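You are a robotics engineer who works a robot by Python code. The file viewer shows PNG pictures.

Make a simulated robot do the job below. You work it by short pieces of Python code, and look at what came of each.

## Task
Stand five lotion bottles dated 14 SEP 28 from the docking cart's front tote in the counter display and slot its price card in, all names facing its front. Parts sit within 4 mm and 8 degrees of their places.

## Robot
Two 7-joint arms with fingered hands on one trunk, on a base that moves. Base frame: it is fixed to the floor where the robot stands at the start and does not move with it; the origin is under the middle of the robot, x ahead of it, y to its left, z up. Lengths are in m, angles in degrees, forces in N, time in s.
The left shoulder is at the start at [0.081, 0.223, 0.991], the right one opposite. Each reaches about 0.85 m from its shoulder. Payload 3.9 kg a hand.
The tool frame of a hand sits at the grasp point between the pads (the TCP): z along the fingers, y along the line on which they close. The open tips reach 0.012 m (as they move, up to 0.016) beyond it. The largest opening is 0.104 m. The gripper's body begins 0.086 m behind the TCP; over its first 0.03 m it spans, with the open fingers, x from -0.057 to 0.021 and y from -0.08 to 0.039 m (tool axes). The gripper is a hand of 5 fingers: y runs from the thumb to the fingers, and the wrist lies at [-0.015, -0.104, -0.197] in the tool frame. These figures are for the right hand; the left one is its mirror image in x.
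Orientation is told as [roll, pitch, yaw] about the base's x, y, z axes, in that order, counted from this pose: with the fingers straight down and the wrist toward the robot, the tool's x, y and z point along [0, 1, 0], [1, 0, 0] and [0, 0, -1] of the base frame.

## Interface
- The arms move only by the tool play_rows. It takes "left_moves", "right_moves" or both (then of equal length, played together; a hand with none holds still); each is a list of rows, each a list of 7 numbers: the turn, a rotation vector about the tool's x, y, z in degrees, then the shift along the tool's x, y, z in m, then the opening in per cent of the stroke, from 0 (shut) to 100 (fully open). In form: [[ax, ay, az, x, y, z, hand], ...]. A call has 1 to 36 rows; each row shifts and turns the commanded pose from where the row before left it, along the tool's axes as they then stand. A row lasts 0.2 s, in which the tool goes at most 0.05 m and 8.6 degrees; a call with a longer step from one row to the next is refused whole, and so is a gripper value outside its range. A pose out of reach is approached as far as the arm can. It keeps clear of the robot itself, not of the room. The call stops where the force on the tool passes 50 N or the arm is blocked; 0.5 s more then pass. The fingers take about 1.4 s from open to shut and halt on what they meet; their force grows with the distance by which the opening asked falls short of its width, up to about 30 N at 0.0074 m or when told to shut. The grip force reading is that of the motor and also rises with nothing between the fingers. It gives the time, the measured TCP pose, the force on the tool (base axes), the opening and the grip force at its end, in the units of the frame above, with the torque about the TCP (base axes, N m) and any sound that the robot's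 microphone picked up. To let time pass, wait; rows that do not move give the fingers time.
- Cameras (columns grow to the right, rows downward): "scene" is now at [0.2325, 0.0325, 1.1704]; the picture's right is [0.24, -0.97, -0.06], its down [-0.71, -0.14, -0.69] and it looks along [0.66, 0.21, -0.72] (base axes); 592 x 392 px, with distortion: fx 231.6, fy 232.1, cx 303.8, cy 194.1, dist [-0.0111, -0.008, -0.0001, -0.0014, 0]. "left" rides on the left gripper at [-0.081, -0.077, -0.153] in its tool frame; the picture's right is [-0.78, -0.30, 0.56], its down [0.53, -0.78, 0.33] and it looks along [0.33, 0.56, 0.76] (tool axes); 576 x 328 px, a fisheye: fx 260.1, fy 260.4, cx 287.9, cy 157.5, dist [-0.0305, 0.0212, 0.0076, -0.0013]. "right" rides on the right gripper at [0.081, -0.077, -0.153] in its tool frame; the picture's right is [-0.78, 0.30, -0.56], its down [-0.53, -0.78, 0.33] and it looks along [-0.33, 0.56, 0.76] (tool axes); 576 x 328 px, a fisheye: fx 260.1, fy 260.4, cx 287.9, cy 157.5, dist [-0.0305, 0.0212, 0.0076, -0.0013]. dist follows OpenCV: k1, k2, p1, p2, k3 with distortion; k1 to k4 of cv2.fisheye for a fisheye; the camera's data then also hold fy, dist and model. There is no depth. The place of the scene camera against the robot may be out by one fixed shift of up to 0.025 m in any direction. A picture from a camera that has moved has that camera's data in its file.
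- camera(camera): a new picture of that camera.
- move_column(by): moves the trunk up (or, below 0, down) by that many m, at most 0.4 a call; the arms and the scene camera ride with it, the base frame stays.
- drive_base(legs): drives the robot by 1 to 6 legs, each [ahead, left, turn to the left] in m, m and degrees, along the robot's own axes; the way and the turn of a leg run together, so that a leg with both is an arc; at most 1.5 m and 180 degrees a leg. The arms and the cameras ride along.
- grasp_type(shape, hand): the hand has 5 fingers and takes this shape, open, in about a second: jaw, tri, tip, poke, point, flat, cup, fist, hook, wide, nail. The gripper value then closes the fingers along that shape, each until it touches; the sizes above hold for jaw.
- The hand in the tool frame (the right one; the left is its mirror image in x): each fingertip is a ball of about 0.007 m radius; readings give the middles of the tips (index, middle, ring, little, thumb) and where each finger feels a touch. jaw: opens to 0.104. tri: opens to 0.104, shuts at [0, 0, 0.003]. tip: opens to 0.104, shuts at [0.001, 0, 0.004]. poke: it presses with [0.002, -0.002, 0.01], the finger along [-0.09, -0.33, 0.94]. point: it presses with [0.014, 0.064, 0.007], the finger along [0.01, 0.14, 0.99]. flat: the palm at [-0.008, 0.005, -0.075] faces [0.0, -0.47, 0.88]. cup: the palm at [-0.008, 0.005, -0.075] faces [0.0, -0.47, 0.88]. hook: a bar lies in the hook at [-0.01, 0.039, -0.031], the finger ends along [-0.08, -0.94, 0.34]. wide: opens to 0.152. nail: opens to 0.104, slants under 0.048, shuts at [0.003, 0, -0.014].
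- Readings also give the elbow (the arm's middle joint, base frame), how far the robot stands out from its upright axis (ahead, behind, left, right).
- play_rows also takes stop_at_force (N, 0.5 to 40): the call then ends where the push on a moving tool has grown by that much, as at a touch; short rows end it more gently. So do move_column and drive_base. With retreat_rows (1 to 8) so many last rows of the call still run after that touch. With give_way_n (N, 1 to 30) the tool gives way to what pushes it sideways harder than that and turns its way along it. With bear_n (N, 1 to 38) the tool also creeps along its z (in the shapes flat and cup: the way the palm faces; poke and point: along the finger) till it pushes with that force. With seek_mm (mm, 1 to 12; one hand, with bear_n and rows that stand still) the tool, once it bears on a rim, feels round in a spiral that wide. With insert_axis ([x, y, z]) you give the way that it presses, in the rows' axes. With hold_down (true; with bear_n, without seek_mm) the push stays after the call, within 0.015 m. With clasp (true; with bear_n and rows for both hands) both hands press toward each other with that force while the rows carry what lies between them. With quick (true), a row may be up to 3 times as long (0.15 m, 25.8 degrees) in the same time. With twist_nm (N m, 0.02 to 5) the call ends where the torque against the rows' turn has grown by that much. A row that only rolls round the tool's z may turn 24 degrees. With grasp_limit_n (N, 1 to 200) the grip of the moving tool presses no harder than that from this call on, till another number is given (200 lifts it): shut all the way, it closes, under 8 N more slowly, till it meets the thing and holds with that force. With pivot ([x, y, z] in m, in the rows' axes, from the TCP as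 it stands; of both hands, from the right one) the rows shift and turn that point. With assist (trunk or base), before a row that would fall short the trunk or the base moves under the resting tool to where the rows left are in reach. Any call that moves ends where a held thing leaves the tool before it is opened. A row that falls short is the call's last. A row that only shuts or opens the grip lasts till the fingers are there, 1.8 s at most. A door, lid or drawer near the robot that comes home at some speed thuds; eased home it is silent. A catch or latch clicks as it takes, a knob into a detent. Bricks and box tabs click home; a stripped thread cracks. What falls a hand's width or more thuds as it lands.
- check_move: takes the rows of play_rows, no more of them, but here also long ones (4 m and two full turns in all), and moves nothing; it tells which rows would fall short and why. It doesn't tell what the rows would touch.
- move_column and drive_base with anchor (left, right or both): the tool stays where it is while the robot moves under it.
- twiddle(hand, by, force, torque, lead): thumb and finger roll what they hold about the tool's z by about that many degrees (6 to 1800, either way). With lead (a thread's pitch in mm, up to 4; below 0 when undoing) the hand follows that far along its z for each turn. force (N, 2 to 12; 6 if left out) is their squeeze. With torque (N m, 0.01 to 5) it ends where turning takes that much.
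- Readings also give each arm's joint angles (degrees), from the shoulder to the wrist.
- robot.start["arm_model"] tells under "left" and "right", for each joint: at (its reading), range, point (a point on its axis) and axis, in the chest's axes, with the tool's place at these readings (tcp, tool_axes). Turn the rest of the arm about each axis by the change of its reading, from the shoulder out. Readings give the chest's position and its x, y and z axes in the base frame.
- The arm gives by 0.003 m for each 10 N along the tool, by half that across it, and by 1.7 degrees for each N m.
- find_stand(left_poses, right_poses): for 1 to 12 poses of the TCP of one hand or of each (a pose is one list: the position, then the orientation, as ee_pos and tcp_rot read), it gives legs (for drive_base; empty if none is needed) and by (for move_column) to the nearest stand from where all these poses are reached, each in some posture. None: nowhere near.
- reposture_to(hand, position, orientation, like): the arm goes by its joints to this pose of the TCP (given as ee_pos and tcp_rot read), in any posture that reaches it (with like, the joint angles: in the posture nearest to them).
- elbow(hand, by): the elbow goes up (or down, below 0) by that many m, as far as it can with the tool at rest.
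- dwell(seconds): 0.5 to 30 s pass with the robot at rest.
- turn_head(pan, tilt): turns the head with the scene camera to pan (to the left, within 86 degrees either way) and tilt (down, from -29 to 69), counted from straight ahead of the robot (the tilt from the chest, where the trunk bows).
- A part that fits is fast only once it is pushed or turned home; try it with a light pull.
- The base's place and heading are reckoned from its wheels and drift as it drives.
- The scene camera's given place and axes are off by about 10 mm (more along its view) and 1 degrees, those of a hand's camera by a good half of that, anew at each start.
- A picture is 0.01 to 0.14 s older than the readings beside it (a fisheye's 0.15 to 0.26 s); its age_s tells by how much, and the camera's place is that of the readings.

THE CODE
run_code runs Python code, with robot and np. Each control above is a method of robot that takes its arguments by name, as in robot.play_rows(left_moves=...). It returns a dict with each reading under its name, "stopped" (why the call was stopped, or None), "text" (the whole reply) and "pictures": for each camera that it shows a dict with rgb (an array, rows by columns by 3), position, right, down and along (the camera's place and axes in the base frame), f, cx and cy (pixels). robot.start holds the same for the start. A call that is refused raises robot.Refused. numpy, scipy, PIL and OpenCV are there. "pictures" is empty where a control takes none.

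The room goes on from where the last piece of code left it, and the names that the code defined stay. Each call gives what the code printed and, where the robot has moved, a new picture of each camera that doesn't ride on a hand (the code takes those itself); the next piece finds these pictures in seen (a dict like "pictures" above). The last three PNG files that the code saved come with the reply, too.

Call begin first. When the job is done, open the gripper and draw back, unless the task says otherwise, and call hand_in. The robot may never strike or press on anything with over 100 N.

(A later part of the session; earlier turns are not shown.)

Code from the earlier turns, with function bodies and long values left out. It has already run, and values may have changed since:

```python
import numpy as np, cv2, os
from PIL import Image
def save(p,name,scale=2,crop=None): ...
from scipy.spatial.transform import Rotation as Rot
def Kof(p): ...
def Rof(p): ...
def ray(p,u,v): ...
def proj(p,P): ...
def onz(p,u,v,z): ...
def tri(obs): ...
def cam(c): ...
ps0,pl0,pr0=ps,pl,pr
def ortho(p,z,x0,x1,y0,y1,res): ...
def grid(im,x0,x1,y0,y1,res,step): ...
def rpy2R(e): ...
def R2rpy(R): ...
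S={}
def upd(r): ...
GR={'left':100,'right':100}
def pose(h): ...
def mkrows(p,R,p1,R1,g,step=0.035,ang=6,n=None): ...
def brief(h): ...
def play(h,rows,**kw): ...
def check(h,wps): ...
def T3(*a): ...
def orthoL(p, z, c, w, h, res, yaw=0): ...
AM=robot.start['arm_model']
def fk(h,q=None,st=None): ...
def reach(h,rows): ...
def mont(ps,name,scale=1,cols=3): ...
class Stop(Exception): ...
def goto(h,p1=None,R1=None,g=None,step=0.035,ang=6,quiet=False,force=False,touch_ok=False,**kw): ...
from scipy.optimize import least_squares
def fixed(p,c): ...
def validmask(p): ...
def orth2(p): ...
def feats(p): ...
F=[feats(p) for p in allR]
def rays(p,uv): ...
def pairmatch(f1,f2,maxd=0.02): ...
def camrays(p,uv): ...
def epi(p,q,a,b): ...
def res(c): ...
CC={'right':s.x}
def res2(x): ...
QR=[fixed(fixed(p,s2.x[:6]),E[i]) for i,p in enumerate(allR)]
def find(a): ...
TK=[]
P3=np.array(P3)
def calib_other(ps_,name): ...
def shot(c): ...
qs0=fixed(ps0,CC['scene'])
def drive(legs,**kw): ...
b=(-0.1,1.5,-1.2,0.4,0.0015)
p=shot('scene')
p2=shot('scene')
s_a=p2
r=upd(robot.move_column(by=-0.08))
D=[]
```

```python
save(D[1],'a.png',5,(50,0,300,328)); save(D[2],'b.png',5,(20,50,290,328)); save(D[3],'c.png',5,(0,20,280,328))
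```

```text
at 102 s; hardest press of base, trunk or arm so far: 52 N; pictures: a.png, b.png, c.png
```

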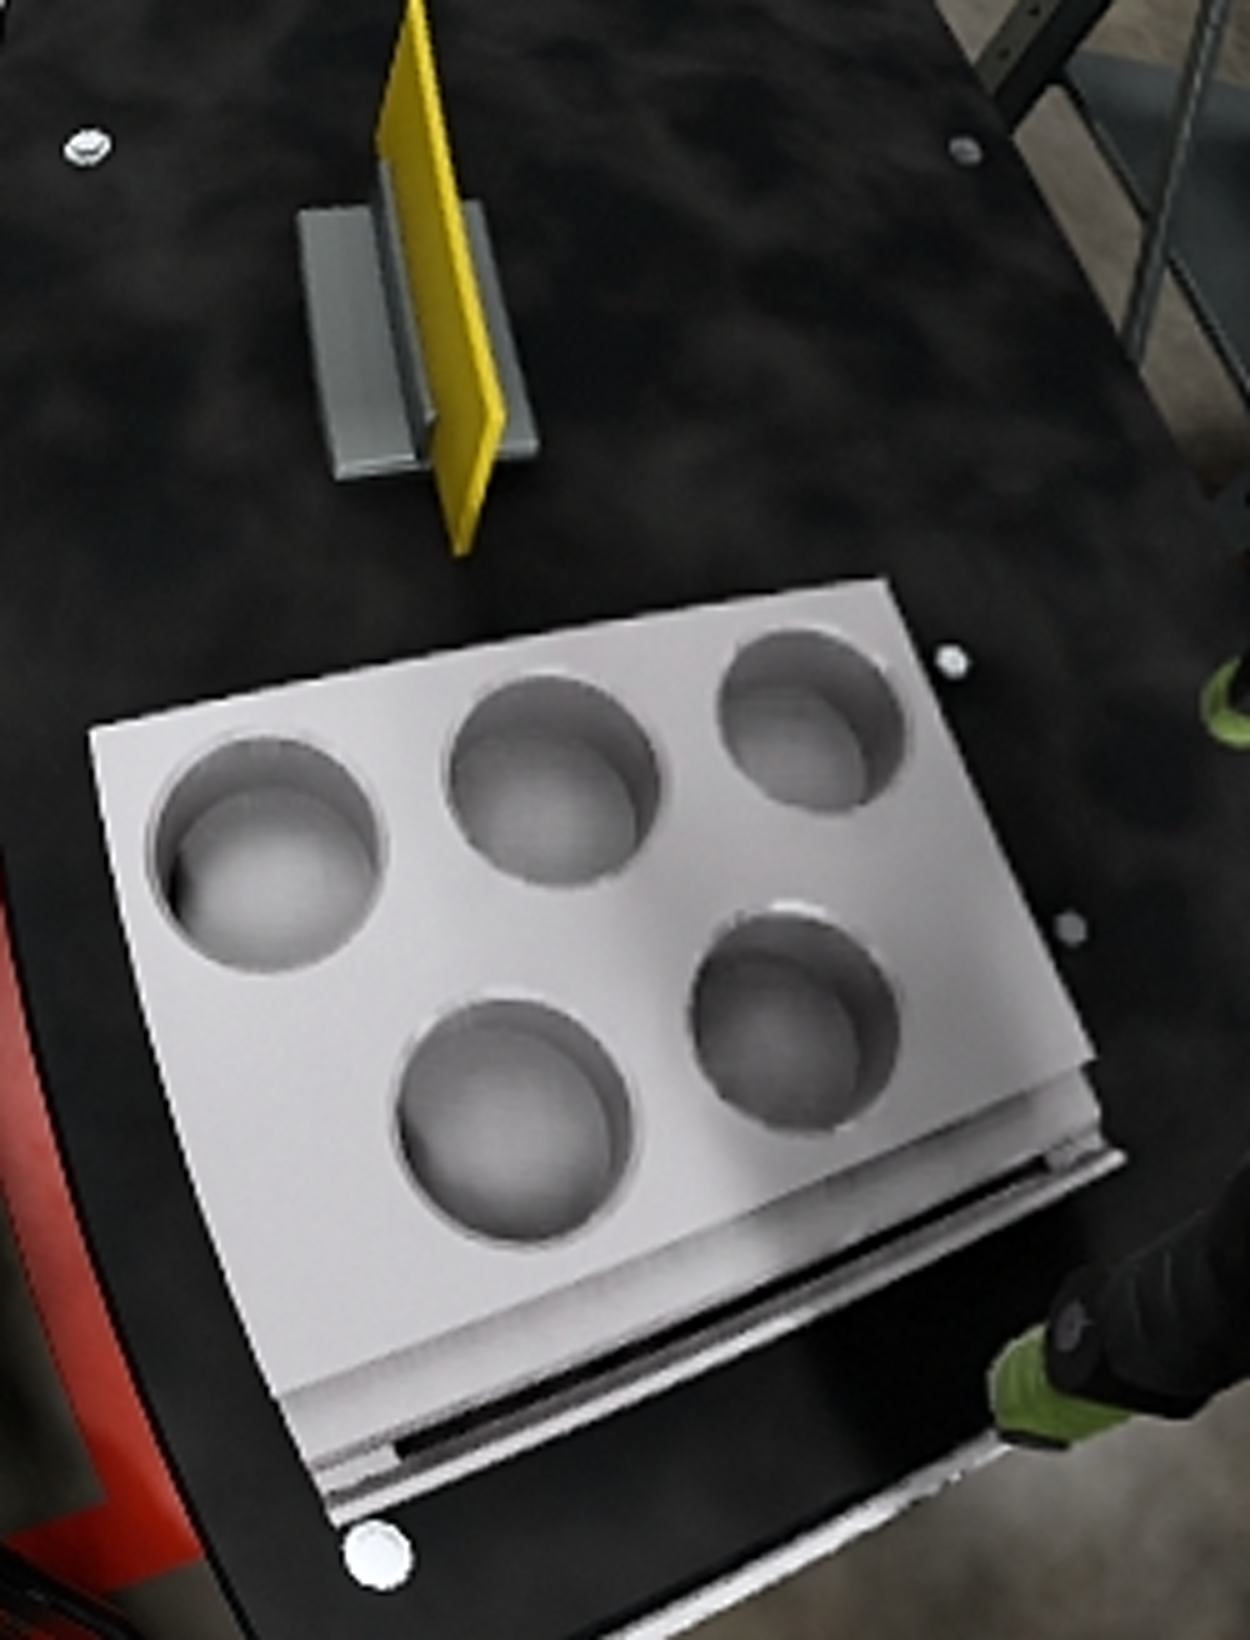

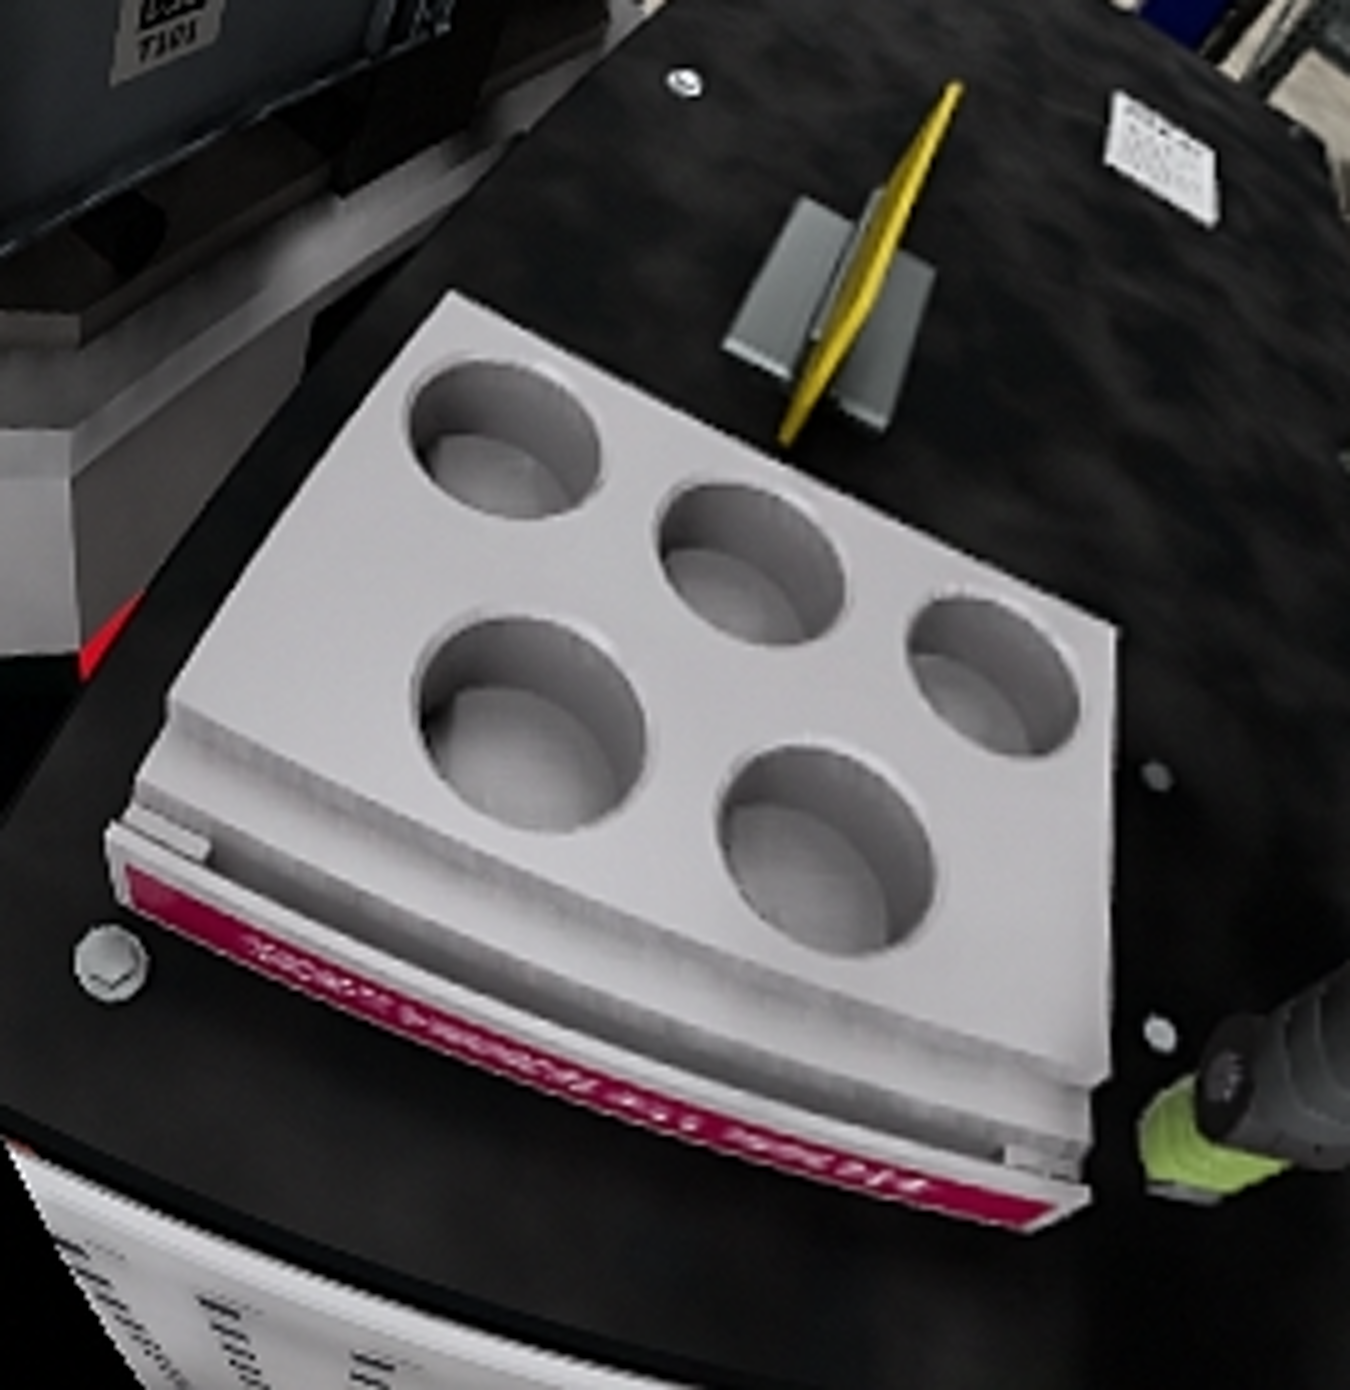

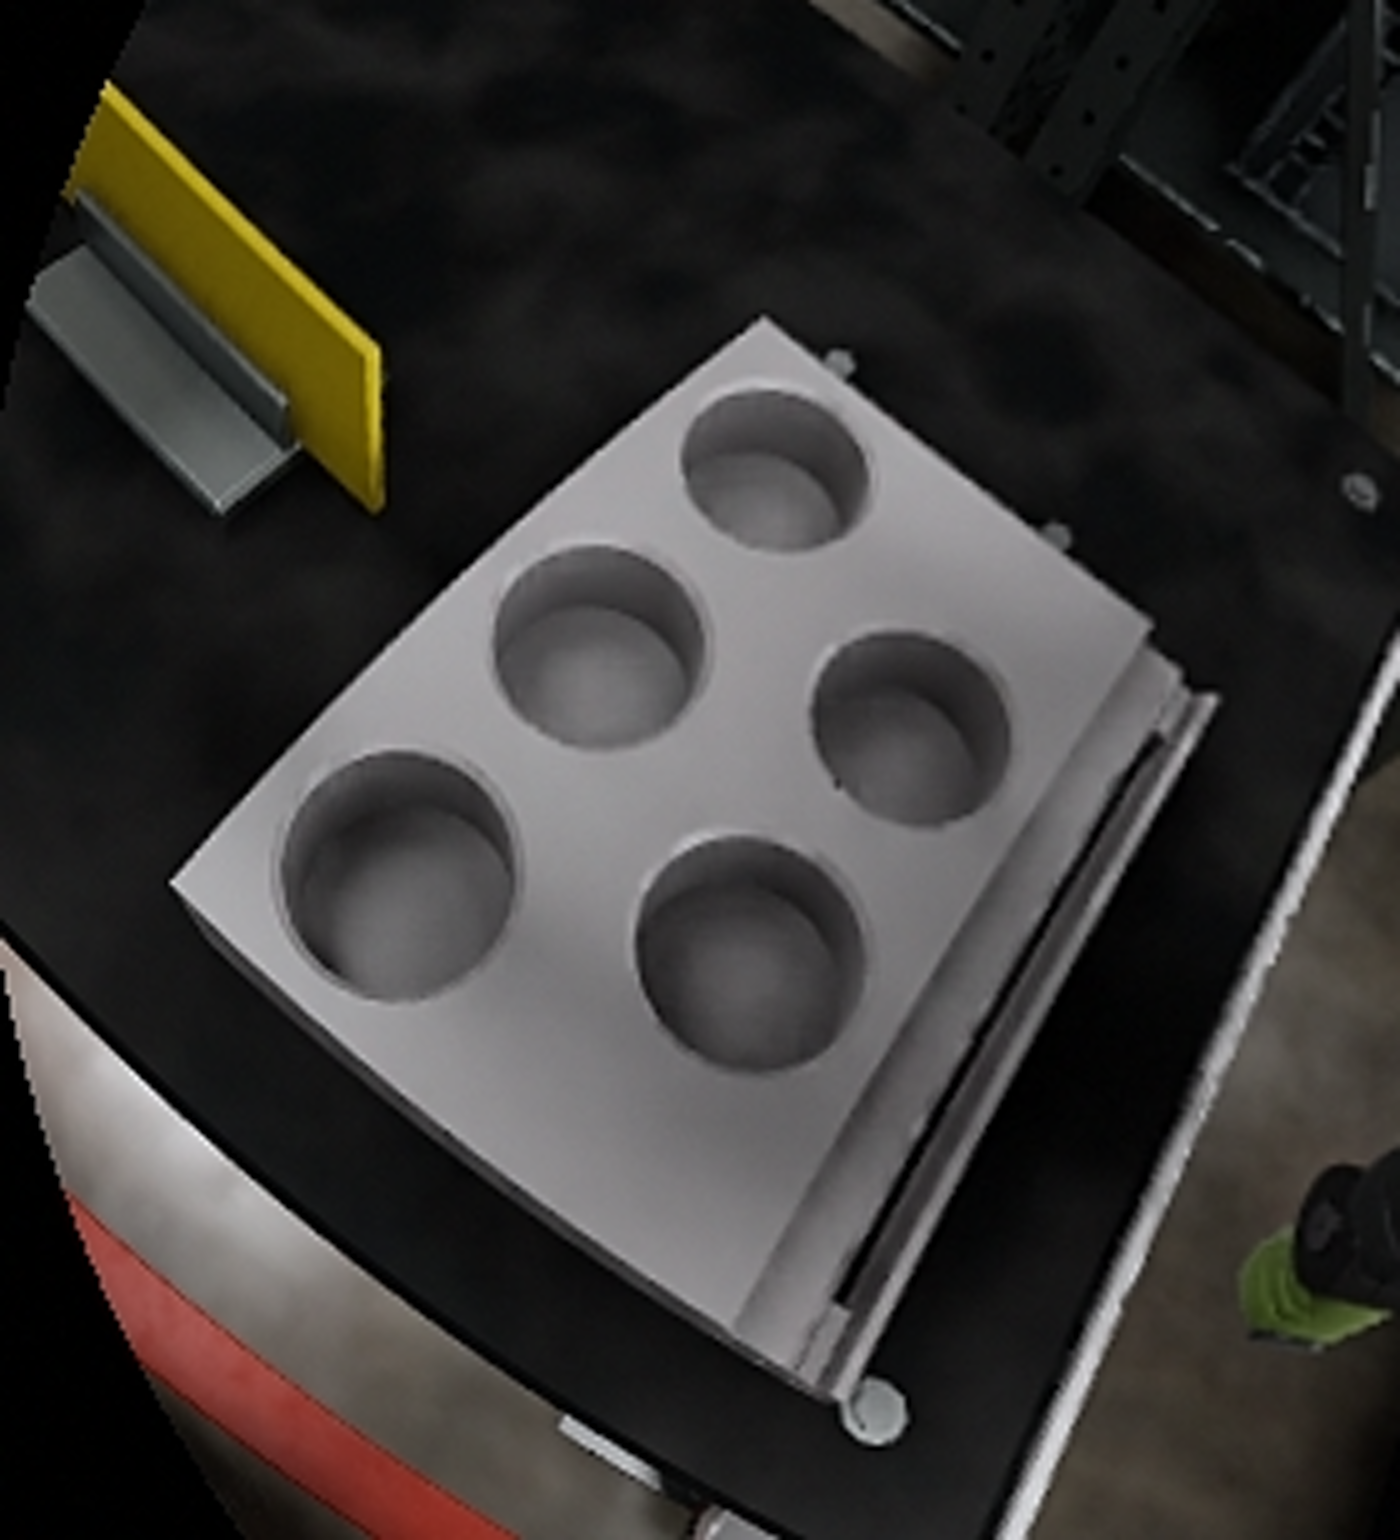

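```python
def px(p,X,Y,s,o=(0,0)): return (p,o[0]+(X+.5)/s-.5,o[1]+(Y+.5)/s-.5)
a=lambda X,Y:px(D[1],X,Y,5,(50,0)); b_=lambda X,Y:px(D[2],X,Y,5,(20,50)); c=lambda X,Y:px(D[3],X,Y,5,(0,20))
pts={'BL':[a(89,731),b_(452,290),c(168,883)],'BR':[a(885,577),b_(1118,627),c(765,315)],
'FL':[a(275,1398),b_(168,700),c(735,1333)],'FR':[a(1095,1056),b_(1108,1082),c(1153,625)],
'railL':[a(335,1525),b_(106,828),c(846,1402)],'railR':[a(1127,1158),b_(1091,1200),c(1221,697)],
'slotLf':[a(400,1460),b_(205,862),c(851,1305)],'slotRf':[a(1050,1168),b_(1003,1163),c(1166,738)],
'h1':[a(266,853),b_(505,438),c(400,875)],'h2':[a(555,779),b_(751,563),c(600,646)],'h3':[a(812,720),b_(993,676),c(776,470)],
'h4':[a(515,1120),b_(531,722),c(750,953)],'h5':[a(796,1022),b_(827,850),c(911,729)],
'cardTopNear':[a(498,420),b_(868,303),c(372,353)],'cardBotNear':[a(461,553),b_(787,443),c(378,511)],'cardTopFar':[b_(955,85),c(107,85)],
'bolt':[a(378,1555),b_(110,962),c(876,1411)],'standNL':[a(336,470),b_(725,343),c(220,510)],'standNR':[a(540,445),b_(886,425)],'standFL':[a(298,212),b_(805,198)]}
G={}
for k,v in pts.items():
    X,rs=tri(v); G[k]=X; print(k,X,np.abs(rs).max())
for k1,k2 in [('BL','BR'),('FL','FR'),('railL','railR'),('h1','h3'),('slotLf','slotRf'),('cardTopNear','cardTopFar')]:
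    d=G[k2]-G[k1]; print(k1,k2,np.linalg.norm(d),np.degrees(np.arctan2(d[1],d[0])),np.degrees(np.arcsin(d[2]/np.linalg.norm(d))))
```

```text
BL [1.1173 0.033  0.7206] 0.8
BR [1.3106 0.0467 0.7219] 1.2
FL [ 1.1271 -0.0969  0.7195] 1.3
FR [ 1.3227 -0.0816  0.7178] 1.3
railL [ 1.1289 -0.1215  0.714 ] 1.1
railR [ 1.3235 -0.1071  0.7129] 1.3
slotLf [ 1.1459 -0.1142  0.7078] 1.3
slotRf [ 1.306  -0.1025  0.7073] 1.2
h1 [1.1517 0.0022 0.7186] 1.0
h2 [1.2162 0.0072 0.7185] 1.3
h3 [1.2805 0.0121 0.7184] 1.3
h4 [ 1.1891 -0.059   0.7169] 1.1
h5 [ 1.2538 -0.0544  0.717 ] 1.1
cardTopNear [1.2111 0.0797 0.7477] 0.6
cardBotNear [1.2111 0.08   0.6938] 1.3
cardTopFar [1.1962 0.1627 0.7733] 3.7
bolt [ 1.1335 -0.1328  0.6865] 1.1
standNL [1.1808 0.1068 0.6938] 2.0
standNR [1.2371 0.1156 0.6904] 0.7
standFL [1.1729 0.2091 0.6888] 0.1
BL BR 0.19373108867244634 4.074598511333616 0.395015838206268
FL FR 0.19613127183012433 4.469307387911267 -0.4796817753143642
railL railR 0.1950857830273936 4.214652030955058 -0.30459213358997433
h1 h3 0.12924677492739173 4.394309855210652 -0.06870688269679918
slotLf slotRf 0.16052337934730787 4.183306353788529 -0.15770633215529334
cardTopNear cardTopFar 0.08804601944515186 100.19028720287801 16.88890164660876
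at 102 s; hardest press of base, trunk or arm so far: 52 N; pictures: none, as the robot has not moved
```

```python
goto('right',[1.20,-0.16,0.96],[0,-25,55])
upd(robot.turn_head(pan=55,tilt=35)); s1=shot('scene'); save(s1,'a.png',3)
upd(robot.turn_head(pan=55,tilt=5)); s2_=shot('scene'); save(s2_,'b.png',2)
save(qs0,'c.png',3,(0,0,300,300))
```

```text
right t 105.0 pos [1.2024, -0.1602, 0.9578] rpy [0.2, -24.8, 54.5] F [-0.3, 0.1, -0.6] w 0.1038 gf 0.1 J [105.7, 71.3, -69.2, 141.6, 53.4, -74.8, 65.6] elb [1.2364, -0.5806, 1.0143] STOP: None
at 108 s; hardest press of base, trunk or arm so far: 52 N; pictures: scene, a.png, b.png, c.png
```

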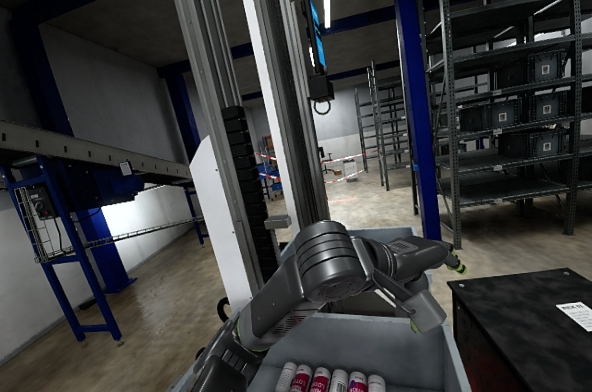

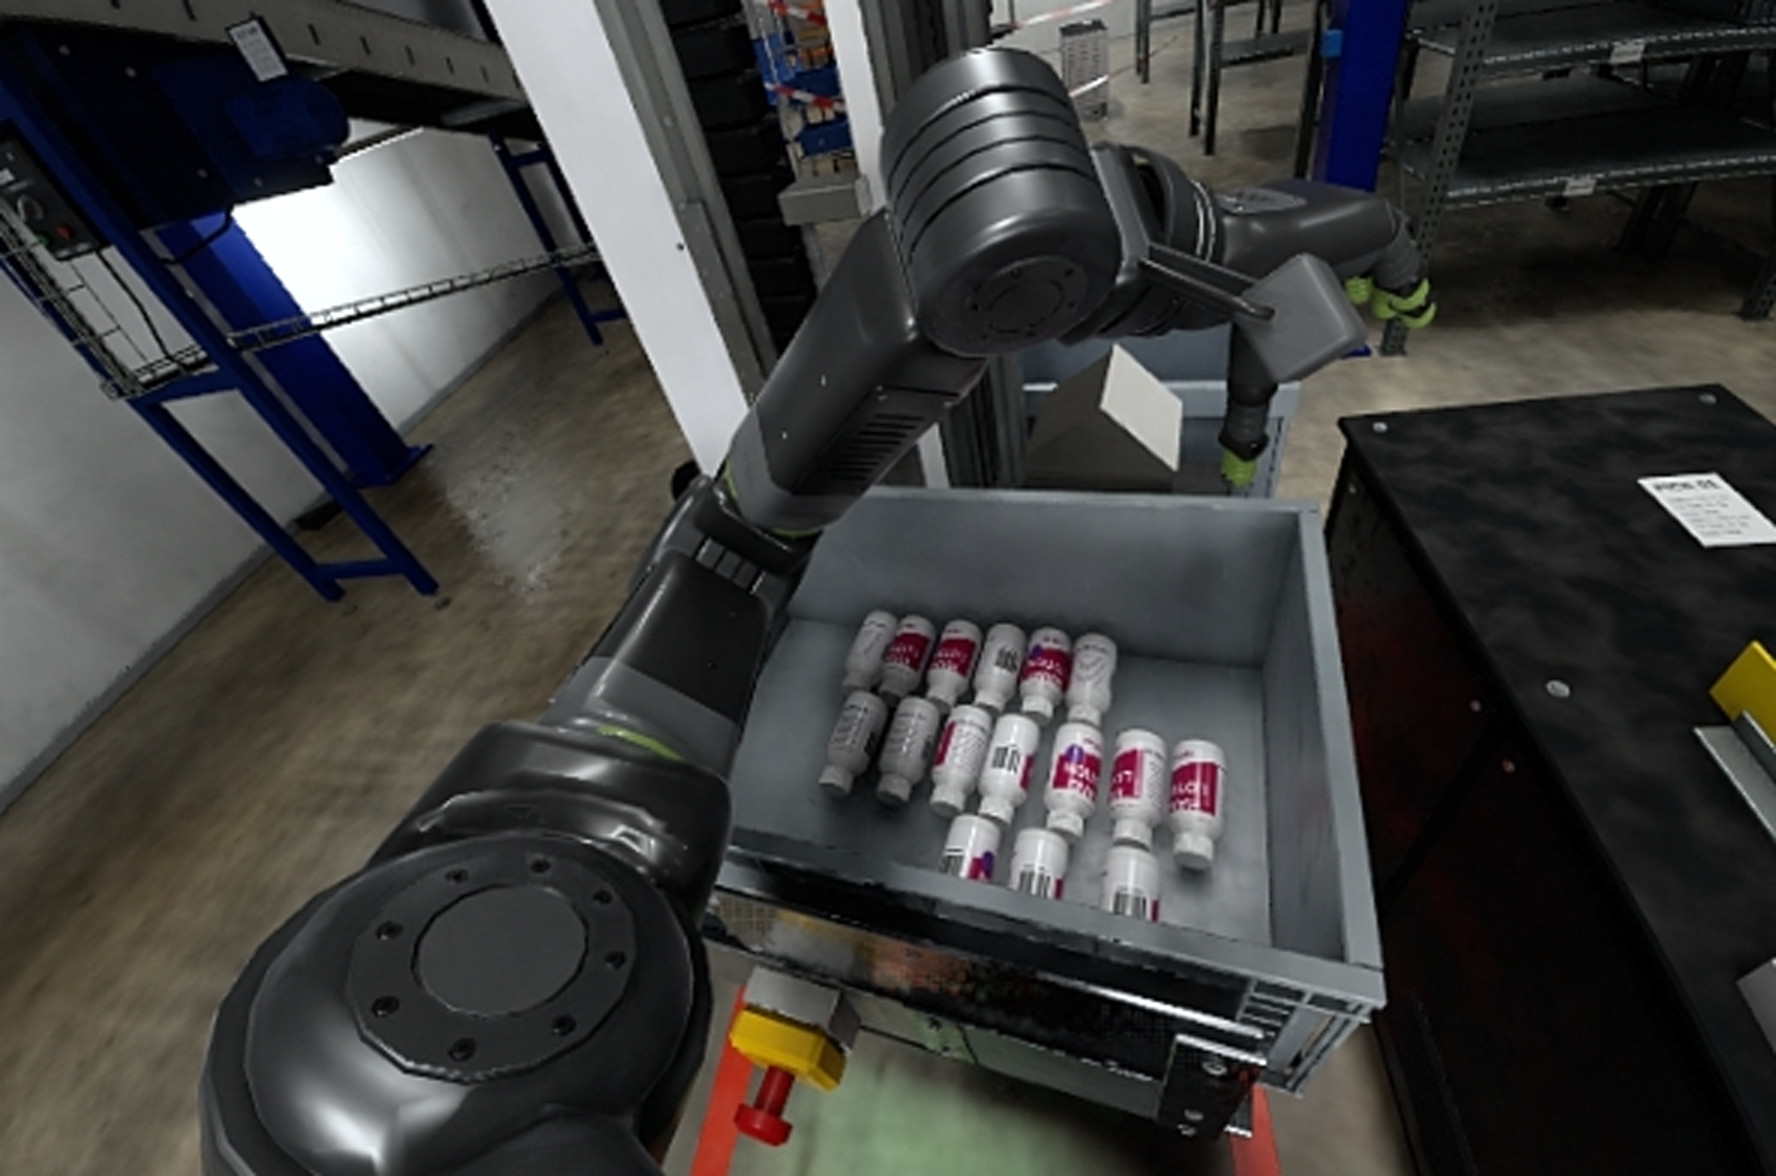

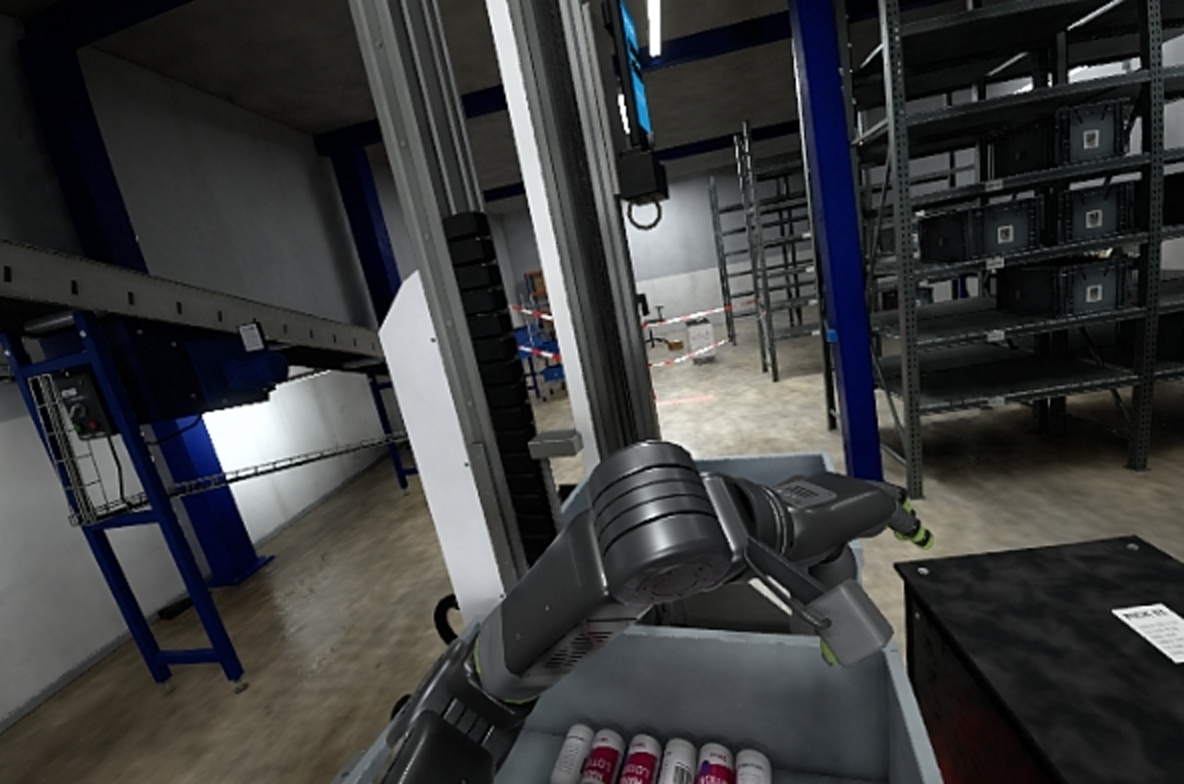

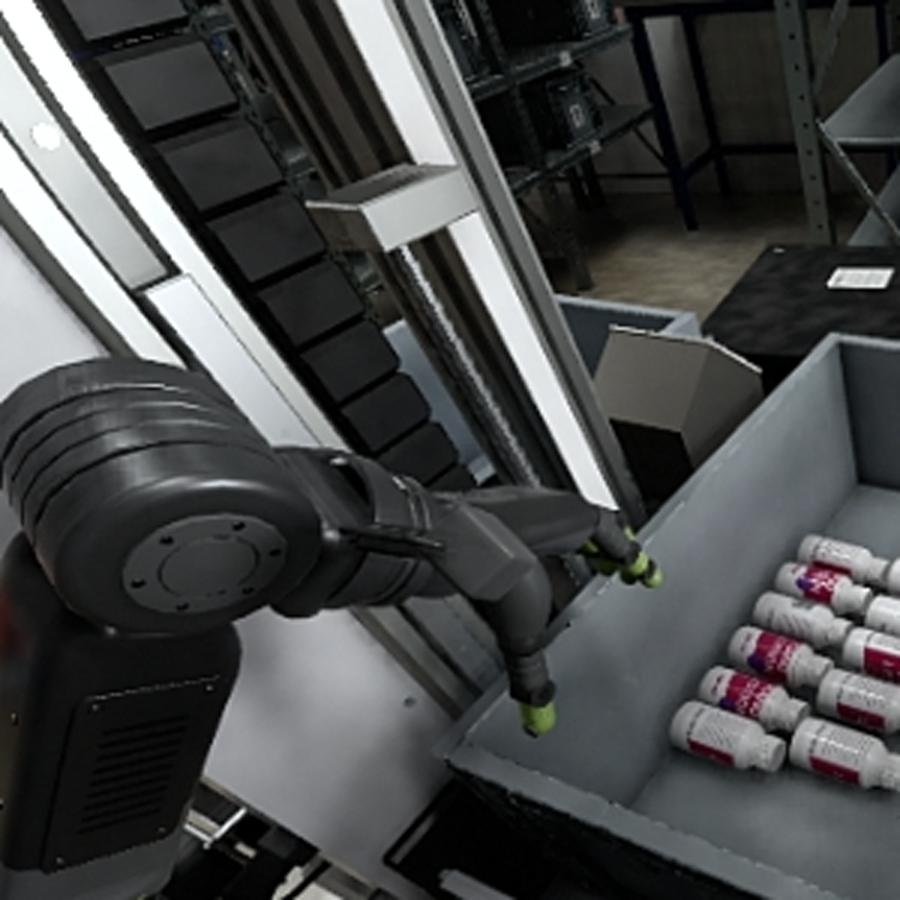

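```python
for z in (0.775,):
    print('far-back',onz(*px(s1,1320,503,3),z),'far-front',onz(*px(s1,1383,965,3),z))
    print('old far-back',onz(*px(qs0,831,334,3),z),'far-front',onz(*px(qs0,1177,381,3),z),'near-back',onz(*px(qs0,446,758,3),z),'near-front',onz(*px(qs0,1012,1000,3),z))
def toold(p,T):
    # express camera p (current frame) in the old frame; T=(x,y,yaw,z): cur = Rz(yaw)@(old-c)+c+(x,y,z)
    c=np.array([0.65,0.2,0.6]); Rz=Rot.from_euler('z',T[2]).as_matrix(); q=dict(p)
    q['position']=Rz.T@(p['position']-c-[T[0],T[1],T[3]])+c
    for k in('right','down','along'): q[k]=Rz.T@p[k]
    return q
def tocur(P,T):
    c=np.array([0.65,0.2,0.6]); Rz=Rot.from_euler('z',T[2]).as_matrix(); return (np.array(P)-c)@Rz.T+c+[T[0],T[1],T[3]]
TD=[np.array([F[i][2][a] for i,a in v]) for v in TK]; TD=[d/np.linalg.norm(d,axis=1,keepdims=True) for d in TD]
def matchP3(p,rad):
    f=feats(p); fd=f[2]/np.linalg.norm(f[2],axis=1,keepdims=True); uvs=proj(p,P3); d=[]
    for ti in range(len(P3)):
        near=np.where(np.linalg.norm(f[1]-uvs[ti],axis=1)<rad)[0]
        if len(near)==0: continue
        e=np.sqrt(np.maximum(2-2*fd[near]@TD[ti].T,0)).min(1)
        if e.min()<0.35: d.append(np.r_[P3[ti],f[1][near[e.argmin()]]])
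    return np.array(d)
def locate(ps_,T,rads=(16,5),free_z=False):
    T=np.array(T,float)
    for rad in rads:
        obs=[matchP3(toold(p,T),rad) for p in ps_]
        rr=lambda T:np.concatenate([(proj(toold(p,T),o[:,:3])-o[:,3:]).ravel() for p,o in zip(ps_,obs) if len(o)]+[[T[3]/(0.003 if free_z else 0.0002)]])
        s=least_squares(rr,T,loss='soft_l1',f_scale=0.7,x_scale=0.01); T=s.x
        print([len(o) for o in obs],T,np.median(abs(s.fun)))
    return T
TT=locate([s1,s_a],[-0.02,0.02,0,0])
```

```text
far-back [0.9382 0.3663 0.775 ] far-front [ 0.8955 -0.0148  0.775 ]
old far-back [0.9641 0.3629 0.775 ] far-front [ 0.9222 -0.0362  0.775 ] near-back [0.3687 0.4274 0.775 ] near-front [0.3201 0.0387 0.775 ]
[9, 25] [-0.0307 -0.0013  0.0194  0.    ] 0.7661067705498681
[10, 25] [-0.032  -0.0004  0.0132  0.    ] 0.5987247081254736
at 108 s; hardest press of base, trunk or arm so far: 52 N; pictures: none, as the robot has not moved
```

```python
def sdbox(P,c,yaw,h):
    Rz=Rot.from_euler('z',yaw,degrees=True).as_matrix(); q=abs((P-c)@Rz)-h
    return np.linalg.norm(np.maximum(q,0),axis=1)+np.minimum(q.max(1),0)
def obstacles():
    yw=-7.2+np.degrees(TT[2]); Rz=Rot.from_euler('z',yw,degrees=True).as_matrix(); c=tocur([0.643,0.201,0],TT); c[2]=0
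    L=lambda x,y,z:c+Rz@np.array([x,y,z])
    return {'wall_front':(L(0,-0.205,0.39),yw,np.array([0.305,0.025,0.39])),'wall_back':(L(0,0.195,0.39),yw,np.array([0.305,0.012,0.39])),
     'wall_near':(L(-0.295,0,0.39),yw,np.array([0.012,0.2,0.39])),'wall_far':(L(0.295,0,0.39),yw,np.array([0.012,0.2,0.39])),
     'mast':(L(-0.05,0.50,1),yw,np.array([0.36,0.27,1])),'bench':(np.array([1.26,0.28,0.342]),4.3,np.array([0.2,0.45,0.342])),
     'shelf':(np.array([1.80,0.2,1]),4.3,np.array([0.3,0.5,1])),'cart2':(np.array([1.50,-0.93,0.40]),4.3,np.array([0.6,0.33,0.39])),
     'cart2top':(np.array([1.45,-1.15,0.9]),4.3,np.array([0.17,0.38,0.9]))}
def armspheres(h,q=None):
    P,R,A=fk(h,q); sx=1 if h=='right' else -1; out=[]
    for t in np.linspace(0.2,1,6): out.append((P[1]+(P[3]-P[1])*t,0.055 if t<1 else 0.06,'upper'))
    for t in np.linspace(0.1,1,8): out.append((P[3]+(P[5]-P[3])*t,0.045,'fore'))
    for t in(-0.018,0.018): out.append((P[5]+A[5]*t,0.043,'wrist'))
    T=lambda x,y,z:P[7]+R@np.array([sx*x,y,z])
    for y,z in[(-0.075,-0.158),(-0.05,-0.125)]: out.append((T(-0.015,y,z),0.042,'hand'))
    out.append((T(0.085,-0.084,-0.163),0.03,'cam'))
    for x in(-0.04,0.005):
        for y,z in[(-0.01,-0.09),(0.025,-0.07)]: out.append((T(x,y,z),0.02,'palm'))
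    return out
def clearance(h,q=None):
    sp=armspheres(h,q); P=np.array([s[0] for s in sp]); r=np.array([s[1] for s in sp]); best=(9,'','')
    for k,b in obstacles().items():
        d=sdbox(P,*b)-r; i=d.argmin()
        if d[i]<best[0]: best=(round(float(d[i]),4),sp[i][2],k)
    return best
def ik(h,p,R,q0=None):
    q=np.array(S[h+'_joint angles'] if q0 is None else q0,float); rg=np.array(AM[h]['range'])
    for it in range(40):
        P,Rc,A=fk(h,q); e=np.r_[p-P[7],0.2*Rot.from_matrix(R@Rc.T).as_rotvec()]
        if np.linalg.norm(e)<2e-4: break
        J=np.vstack([np.cross(A,P[7]-P[:7]).T,0.2*A.T])
        free=np.ones(7)
        for _ in range(3):
            Jf=J*free; dq=Jf.T@np.linalg.solve(Jf@Jf.T+1e-4*np.eye(6),e*min(1,0.04/np.linalg.norm(e)))
            qn=q+np.degrees(dq); bad=((qn<rg[:,0])|(qn>rg[:,1]))&(free>0)
            if not bad.any(): break
            free[bad]=0
        q=np.clip(qn,rg[:,0],rg[:,1])
    return q,np.linalg.norm(e)
def interp(p,R,p1,R1,t): return p+(np.array(p1)-p)*t, R@Rot.from_rotvec(Rot.from_matrix(R.T@R1).as_rotvec()*t).as_matrix()
def sgo(h,p1=None,R1=None,g=None,margin=0.012,quiet=False,**kw):
    p,R=pose(h)
    p1=p if p1 is None else np.array(p1,float)
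    R1=R if R1 is None else np.array(R1,float)
    if R1.shape==(3,): R1=rpy2R(R1)
    ok,t=reach(h,mkrows(p,R,p1,R1,GR[h],n=8))
    if not ok: raise RuntimeError('unreachable: '+t)
    L=np.linalg.norm(p1-p)+0.25*Rot.from_matrix(R.T@R1).magnitude()+1e-6; t=0
    while t<1:
        c0=clearance(h)[0]; q=None; t1=t; cm=c0
        while t1<1:
            tn=min(1,t1+0.025/L); q,e=ik(h,*interp(p,R,p1,R1,tn),q); c=clearance(h,q)
            if c[0]<margin and c[0]<c0-0.002:
                if t1==t: brief(h); raise Stop(f'too close ahead {c}')
                break
            cm=min(cm,c[0])
            if t1>t and (tn-t)*L>max(0.05,1.5*cm): break
            t1=tn
        r=goto(h,*interp(p,R,p1,R1,t1),g=g,quiet=True,force=True,**kw); t=t1
        if r['stopped']: break
    if not quiet: brief(h); print('   clear',clearance(h))
    return r
print(clearance('left'),clearance('right'))
L2=[]
for P,e in [([0.72,0.20,0.88],[0,0,20]),([0.66,0.22,0.80],[0,0,-6])]:
    sgo('left',P,e); L2.append(shot('left'))
mont(L2,'a.png',1.6,2)
```

```text
(0.1061, 'upper', 'wall_front') (0.1429, 'upper', 'cart2top')
left t 112.2 pos [0.7215, 0.1986, 0.8778] rpy [0.4, 0.0, 20.0] F [0.4, 0.6, 0.2] w 0.1039 gf 0.0 J [18.3, 65.3, 29.0, 123.6, 84.9, -94.1, -0.2] elb [0.4096, 0.0784, 0.8772] STOP: None
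   clear (0.0447, 'upper', 'wall_front')
left t 113.6 pos [0.6999, 0.2075, 0.8509] rpy [0.4, -0.1, 11.0] F [-0.9, 0.6, -0.2] w 0.1039 gf 0.1 J [13.6, 60.2, 33.9, 119.2, 87.0, -96.5, -16.1] elb [0.4132, 0.0608, 0.8501] STOP: None
Traceback (most recent call last):
  File "code26", line 70, in <module>
    sgo('left',P,e); L2.append(shot('left'))
    ~~~^^^^^^^^^^^^
  File "code26", line 58, in sgo
    if t1==t: brief(h); raise Stop(f'too close ahead {c}')
                        ^^^^^^^^^^^^^^^^^^^^^^^^^^^^^^^^^^
Stop: too close ahead (0.0062, 'upper', 'wall_front')
at 114 s; hardest press of base, trunk or arm so far: 52 N; pictures: scene
```

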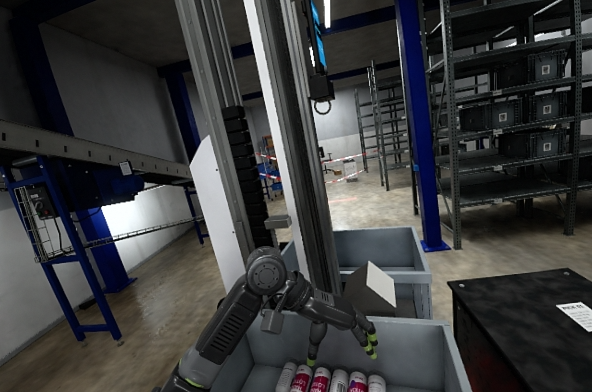

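```python
def elb(h,by):
    r=upd(robot.elbow(hand=h,by=by)); brief(h); print('   clear',clearance(h))
    if r['stopped']: raise Stop(r['stopped'])
elb('left',0.16)
upd(robot.turn_head(pan=45,tilt=40))
for P,e in [([0.66,0.22,0.80],[0,0,-6]),([0.64,0.23,0.72],[0,0,-6]),([0.68,0.22,0.80],[0,0,40]),([0.62,0.20,0.80],[0,0,75]),([0.68,0.24,0.80],[-15,-20,10])]:
    sgo('left',P,e); L2.append(shot('left'))
mont(L2,'a.png',1.1,3)
```

```text
left t 116.5 pos [0.6976, 0.2074, 0.8501] rpy [0.4, 0.0, 11.1] F [-0.1, -0.8, -0.6] w 0.1039 gf 0.1 J [-59.3, 78.3, 84.0, 119.1, 103.4, -66.0, -18.9] elb [0.3412, 0.041, 0.9885] STOP: None
   clear (0.1491, 'upper', 'wall_front')
left t 119.4 pos [0.6594, 0.2217, 0.7978] rpy [0.1, 0.2, -6.3] F [0.3, -0.3, 0.1] w 0.1039 gf 0.0 J [-54.6, 76.0, 74.3, 109.6, 114.3, -71.0, -49.9] elb [0.3401, 0.0348, 0.9658] STOP: None
   clear (0.1259, 'upper', 'wall_front')
left t 120.5 pos [0.6418, 0.2285, 0.7199] rpy [-0.1, 0.1, -5.9] F [0.4, 0.5, -0.1] w 0.1039 gf 0.1 J [-49.9, 74.6, 56.1, 105.0, 112.8, -61.7, -60.0] elb [0.3362, 0.0297, 0.9563] STOP: None
   clear (0.0939, 'palm', 'wall_back')
left t 124.2 pos [0.6788, 0.2201, 0.7993] rpy [-0.1, -0.3, 39.8] F [0.4, 0.3, 0.0] w 0.1039 gf 0.1 J [-46.6, 70.8, 65.7, 127.6, 75.9, -62.8, 15.0] elb [0.3278, 0.0161, 0.9531] STOP: None
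   clear (0.1108, 'upper', 'wall_front')
left t 127.0 pos [0.6217, 0.2007, 0.8001] rpy [-0.4, 0.1, 75.1] F [0.5, 0.4, 0.5] w 0.1039 gf 0.1 J [-46.2, 62.3, 66.8, 139.6, 55.3, -79.9, 52.2] elb [0.317, -0.0274, 0.9295] STOP: None
   clear (0.093, 'upper', 'wall_front')
left t 131.5 pos [0.68, 0.24, 0.7995] rpy [-15.0, -20.4, 9.8] F [0.2, -0.1, 0.0] w 0.1039 gf 0.0 J [-26.1, 68.9, 44.8, 97.9, 126.8, -65.9, -50.5] elb [0.3447, 0.024, 0.918] STOP: None
   clear (0.0771, 'upper', 'wall_front')
at 132 s; hardest press of base, trunk or arm so far: 52 N; pictures: scene, a.png
```

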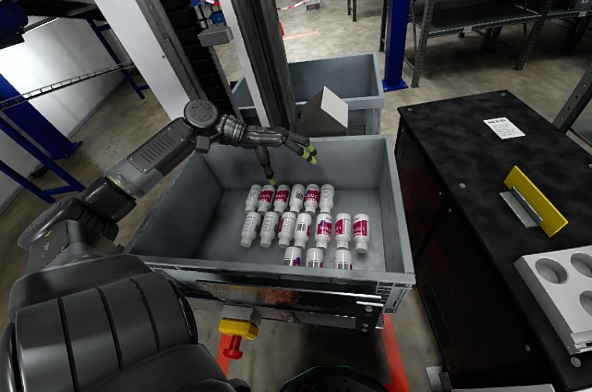

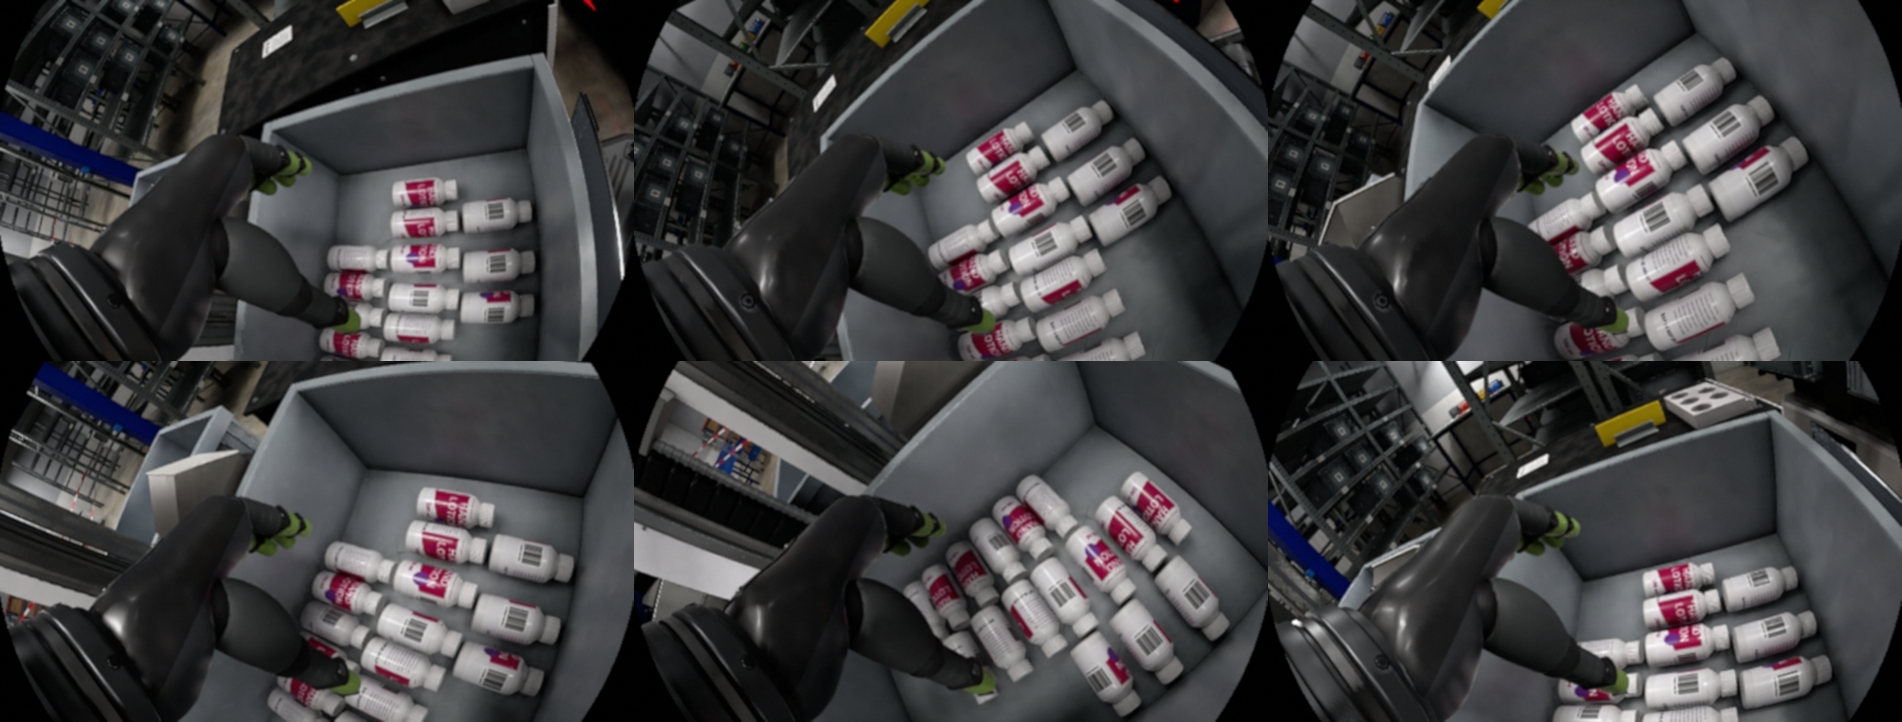

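```python
def rawof(p): q=dict(p['raw']); q['rgb']=p['rgb']; return q
L2r=[rawof(p) for p in L2]; x=np.r_[CC['left'],TT]
for rad in (8,3):
    obsN=[matchP3(toold(fixed(p,x[:6]),x[6:]),rad) for p in L2r]; obsO=[matchP3(fixed(p,x[:6]),rad) for p in [pl0]]
    def rr(x):
        return np.concatenate([(proj(toold(fixed(p,x[:6]),x[6:]),o[:,:3])-o[:,3:]).ravel() for p,o in zip(L2r,obsN)]+[(proj(fixed(p,x[:6]),o[:,:3])-o[:,3:]).ravel() for p,o in zip([pl0],obsO)]+[x[:6]/np.array([0.004]*3+[0.002]*3),[x[9]/0.0003]])
    s=least_squares(rr,x,loss='soft_l1',f_scale=0.7,x_scale=0.01); x=s.x
    print([len(o) for o in obsN],np.degrees(x[:3]),x[3:6],x[6:],np.median(abs(s.fun)))
CC['left']=x[:6]; TT=x[6:]
from scipy.ndimage import map_coordinates, gaussian_filter
BP=dict(R=0.0215,L=0.104,rc=0.0148,c0=0.086,sh=0.070)
def outline(p,base,ax,bp=None):
    # silhouette samples: 3D points and 3D tangent directions
    bp=bp or BP; ax=ax/np.linalg.norm(ax); v=p['position']-base; h=v@ax; w=v-h*ax; d=np.linalg.norm(w); e1=w/d; e2=np.cross(ax,e1); P=[];Tn=[]
    for r,hs in((bp['R'],np.linspace(0.007,bp['sh']-0.003,10)),(bp['rc'],np.linspace(bp['c0']+0.003,bp['L']-0.003,4))):
        a=np.arccos(r/d)
        for sg in(1,-1):
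            for hh in hs: P.append(base+ax*hh+r*(np.cos(a)*e1+sg*np.sin(a)*e2)); Tn.append(ax)
    for r,hh,side in((bp['R']-0.001,0.0005,-1 if h<0 else 1),(bp['rc']-0.0003,bp['L'],-1 if h>bp['L'] else 1)):
        for a in np.radians(np.linspace(-55,55,7)):
            P.append(base+ax*hh+r*side*(np.cos(a)*e1+np.sin(a)*e2)); Tn.append(-np.sin(a)*e1+np.cos(a)*e2)
    return np.array(P),np.array(Tn)
def edges(p,P,Tn,cen,rad,sign=-1,thr=6,mask=True):
    if 'gray' not in p: p['gray']=gaussian_filter(p['rgb'].astype(float).max(2),0.6); p['vm']=validmask(p)
    uv=proj(p,P); t=proj(p,P+Tn*1e-3)-uv; t/=np.linalg.norm(t,axis=1,keepdims=True); nn=np.c_[t[:,1],-t[:,0]]
    sg=np.sign(((uv-proj(p,cen))*nn).sum(1)); nn*=sg[:,None]
    ss=np.arange(-rad-1,rad+1.01,0.25); X=uv[:,None]+ss[None,:,None]*nn[:,None]
    I=sum(map_coordinates(p['gray'],[X[...,1]+k*t[:,1,None],X[...,0]+k*t[:,0,None]],order=1,mode='nearest') for k in(-1,0,1))/3
    g=(I[:,8:]-I[:,:-8])/2; g=abs(g) if sign==0 else g*sign; s2=ss[4:-4]; j=g.argmax(1); ok=(g.max(1)>thr)&(j>0)&(j<len(s2)-1)
    H,W=p['gray'].shape; ok&=(uv[:,0]>3)&(uv[:,0]<W-4)&(uv[:,1]>3)&(uv[:,1]<H-4)
    if mask: ok&=p['vm'][np.clip(uv[:,1].astype(int),0,H-1),np.clip(uv[:,0].astype(int),0,W-1)]>0
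    return uv+s2[j,None]*nn,nn,ok
def axpts(P,base,ax,bp=None):
    hh=np.clip((P-base)@ax,0.02,0.095); return base+hh[:,None]*ax
def lying(x): return np.array([x[0],x[1],x[3]]),np.array([np.sin(x[2]),-np.cos(x[2]),0])
def fitlying(ps_,x,rads=(4,2),zs=0.0003):
    x=np.array(x,float); z0=x[3]
    for rad in rads:
        ob=[]
        for p in ps_:
            P,Tn=outline(p,*lying(x)); ob.append(edges(p,P,Tn,axpts(P,*lying(x)),rad))
        rr=lambda x:np.concatenate([((proj(p,outline(p,*lying(x))[0])-o[0])*o[1]).sum(1)[o[2]] for p,o in zip(ps_,ob)]+[[(x[3]-z0)/zs]])
        s=least_squares(rr,x,loss='cauchy',f_scale=0.5,x_scale=0.01); x=s.x
    return x,np.median(abs(s.fun)),ob
init={'A1':(0.530,0.392),'A2':(0.573,0.385),'A3':(0.627,0.379),'A4':(0.681,0.374),'A5':(0.731,0.368),'A6':(0.778,0.361),
'B1':(0.537,0.270),'B2':(0.596,0.266),'B3':(0.652,0.260),'B4':(0.701,0.251),'B5':(0.763,0.244),'B6':(0.818,0.239),'B7':(0.870,0.233),
'C1':(0.672,0.139),'C2':(0.733,0.132),'C3':(0.808,0.124)}
good=[QR[i] for i in(0,1,2,3,5,7,8,9,10,11,13,14,15)]
BOT={}
for k,v in init.items():
    x,m,ob=fitlying(good,[v[0],v[1],np.radians(-6.5),0.5885],(5,3,2)); BOT[k]=x; print(k,x[:2],round(np.degrees(x[2]),1),round(x[3],4),round(m,2))
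def draw(p,Ps,name,scale=3,crop=None,col=(0,255,0)):
    im=cv2.resize(p['rgb'],None,fx=scale,fy=scale,interpolation=cv2.INTER_CUBIC)
    for u,v in proj(p,np.vstack(Ps)): cv2.circle(im,(int(round((u+.5)*scale-.5)),int(round((v+.5)*scale-.5))),2,col,-1)
    if crop: im=im[crop[1]*scale:crop[3]*scale,crop[0]*scale:crop[2]*scale]
    if name: Image.fromarray(im).save(name)
    return im
draw(QR[3],[outline(QR[3],*lying(x))[0] for x in BOT.values()],'a.png',4,(0,0,380,328))
q=toold(fixed(L2r[2],CC['left']),TT)
_=draw(q,[outline(q,*lying(x))[0] for x in BOT.values()],'b.png',4,(200,0,576,328))
```

```text
[15, 57, 51, 17, 21, 57] [ 0.077  -0.3911  0.3386] [-0.0013 -0.0069 -0.0057] [-0.0273  0.0028  0.0123  0.0032] 0.5577734599299617
[2, 84, 95, 20, 7, 66] [ 0.0275 -0.269   0.5293] [-0.0027 -0.0077 -0.0036] [-0.0248  0.0048  0.0066  0.0009] 0.4101147900125284
A1 [0.5276 0.3901] -7.9 0.592 0.48
A2 [0.5743 0.3826] -9.4 0.5918 0.55
A3 [0.6295 0.3769] -9.4 0.592 0.56
A4 [0.6822 0.3732] -8.6 0.5896 0.42
A5 [0.7306 0.3662] -8.0 0.591 0.36
A6 [0.7814 0.3593] -9.3 0.5886 0.3
B1 [0.5358 0.2706] -8.1 0.591 0.48
B2 [0.5954 0.2654] -7.2 0.5917 0.3
B3 [0.653  0.2583] -8.0 0.591 0.41
B4 [0.7021 0.2485] -10.0 0.5917 0.28
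B5 [0.7639 0.2408] -9.6 0.5915 0.43
B6 [0.8209 0.2357] -8.7 0.5909 0.29
B7 [0.872  0.2281] -9.7 0.5909 0.47
C1 [0.67   0.1376] -8.8 0.596 0.46
C2 [0.7323 0.1299] -8.2 0.5925 0.45
C3 [0.8029 0.1203] -7.6 0.5968 0.59
at 132 s; hardest press of base, trunk or arm so far: 52 N; pictures: a.png, b.png
```

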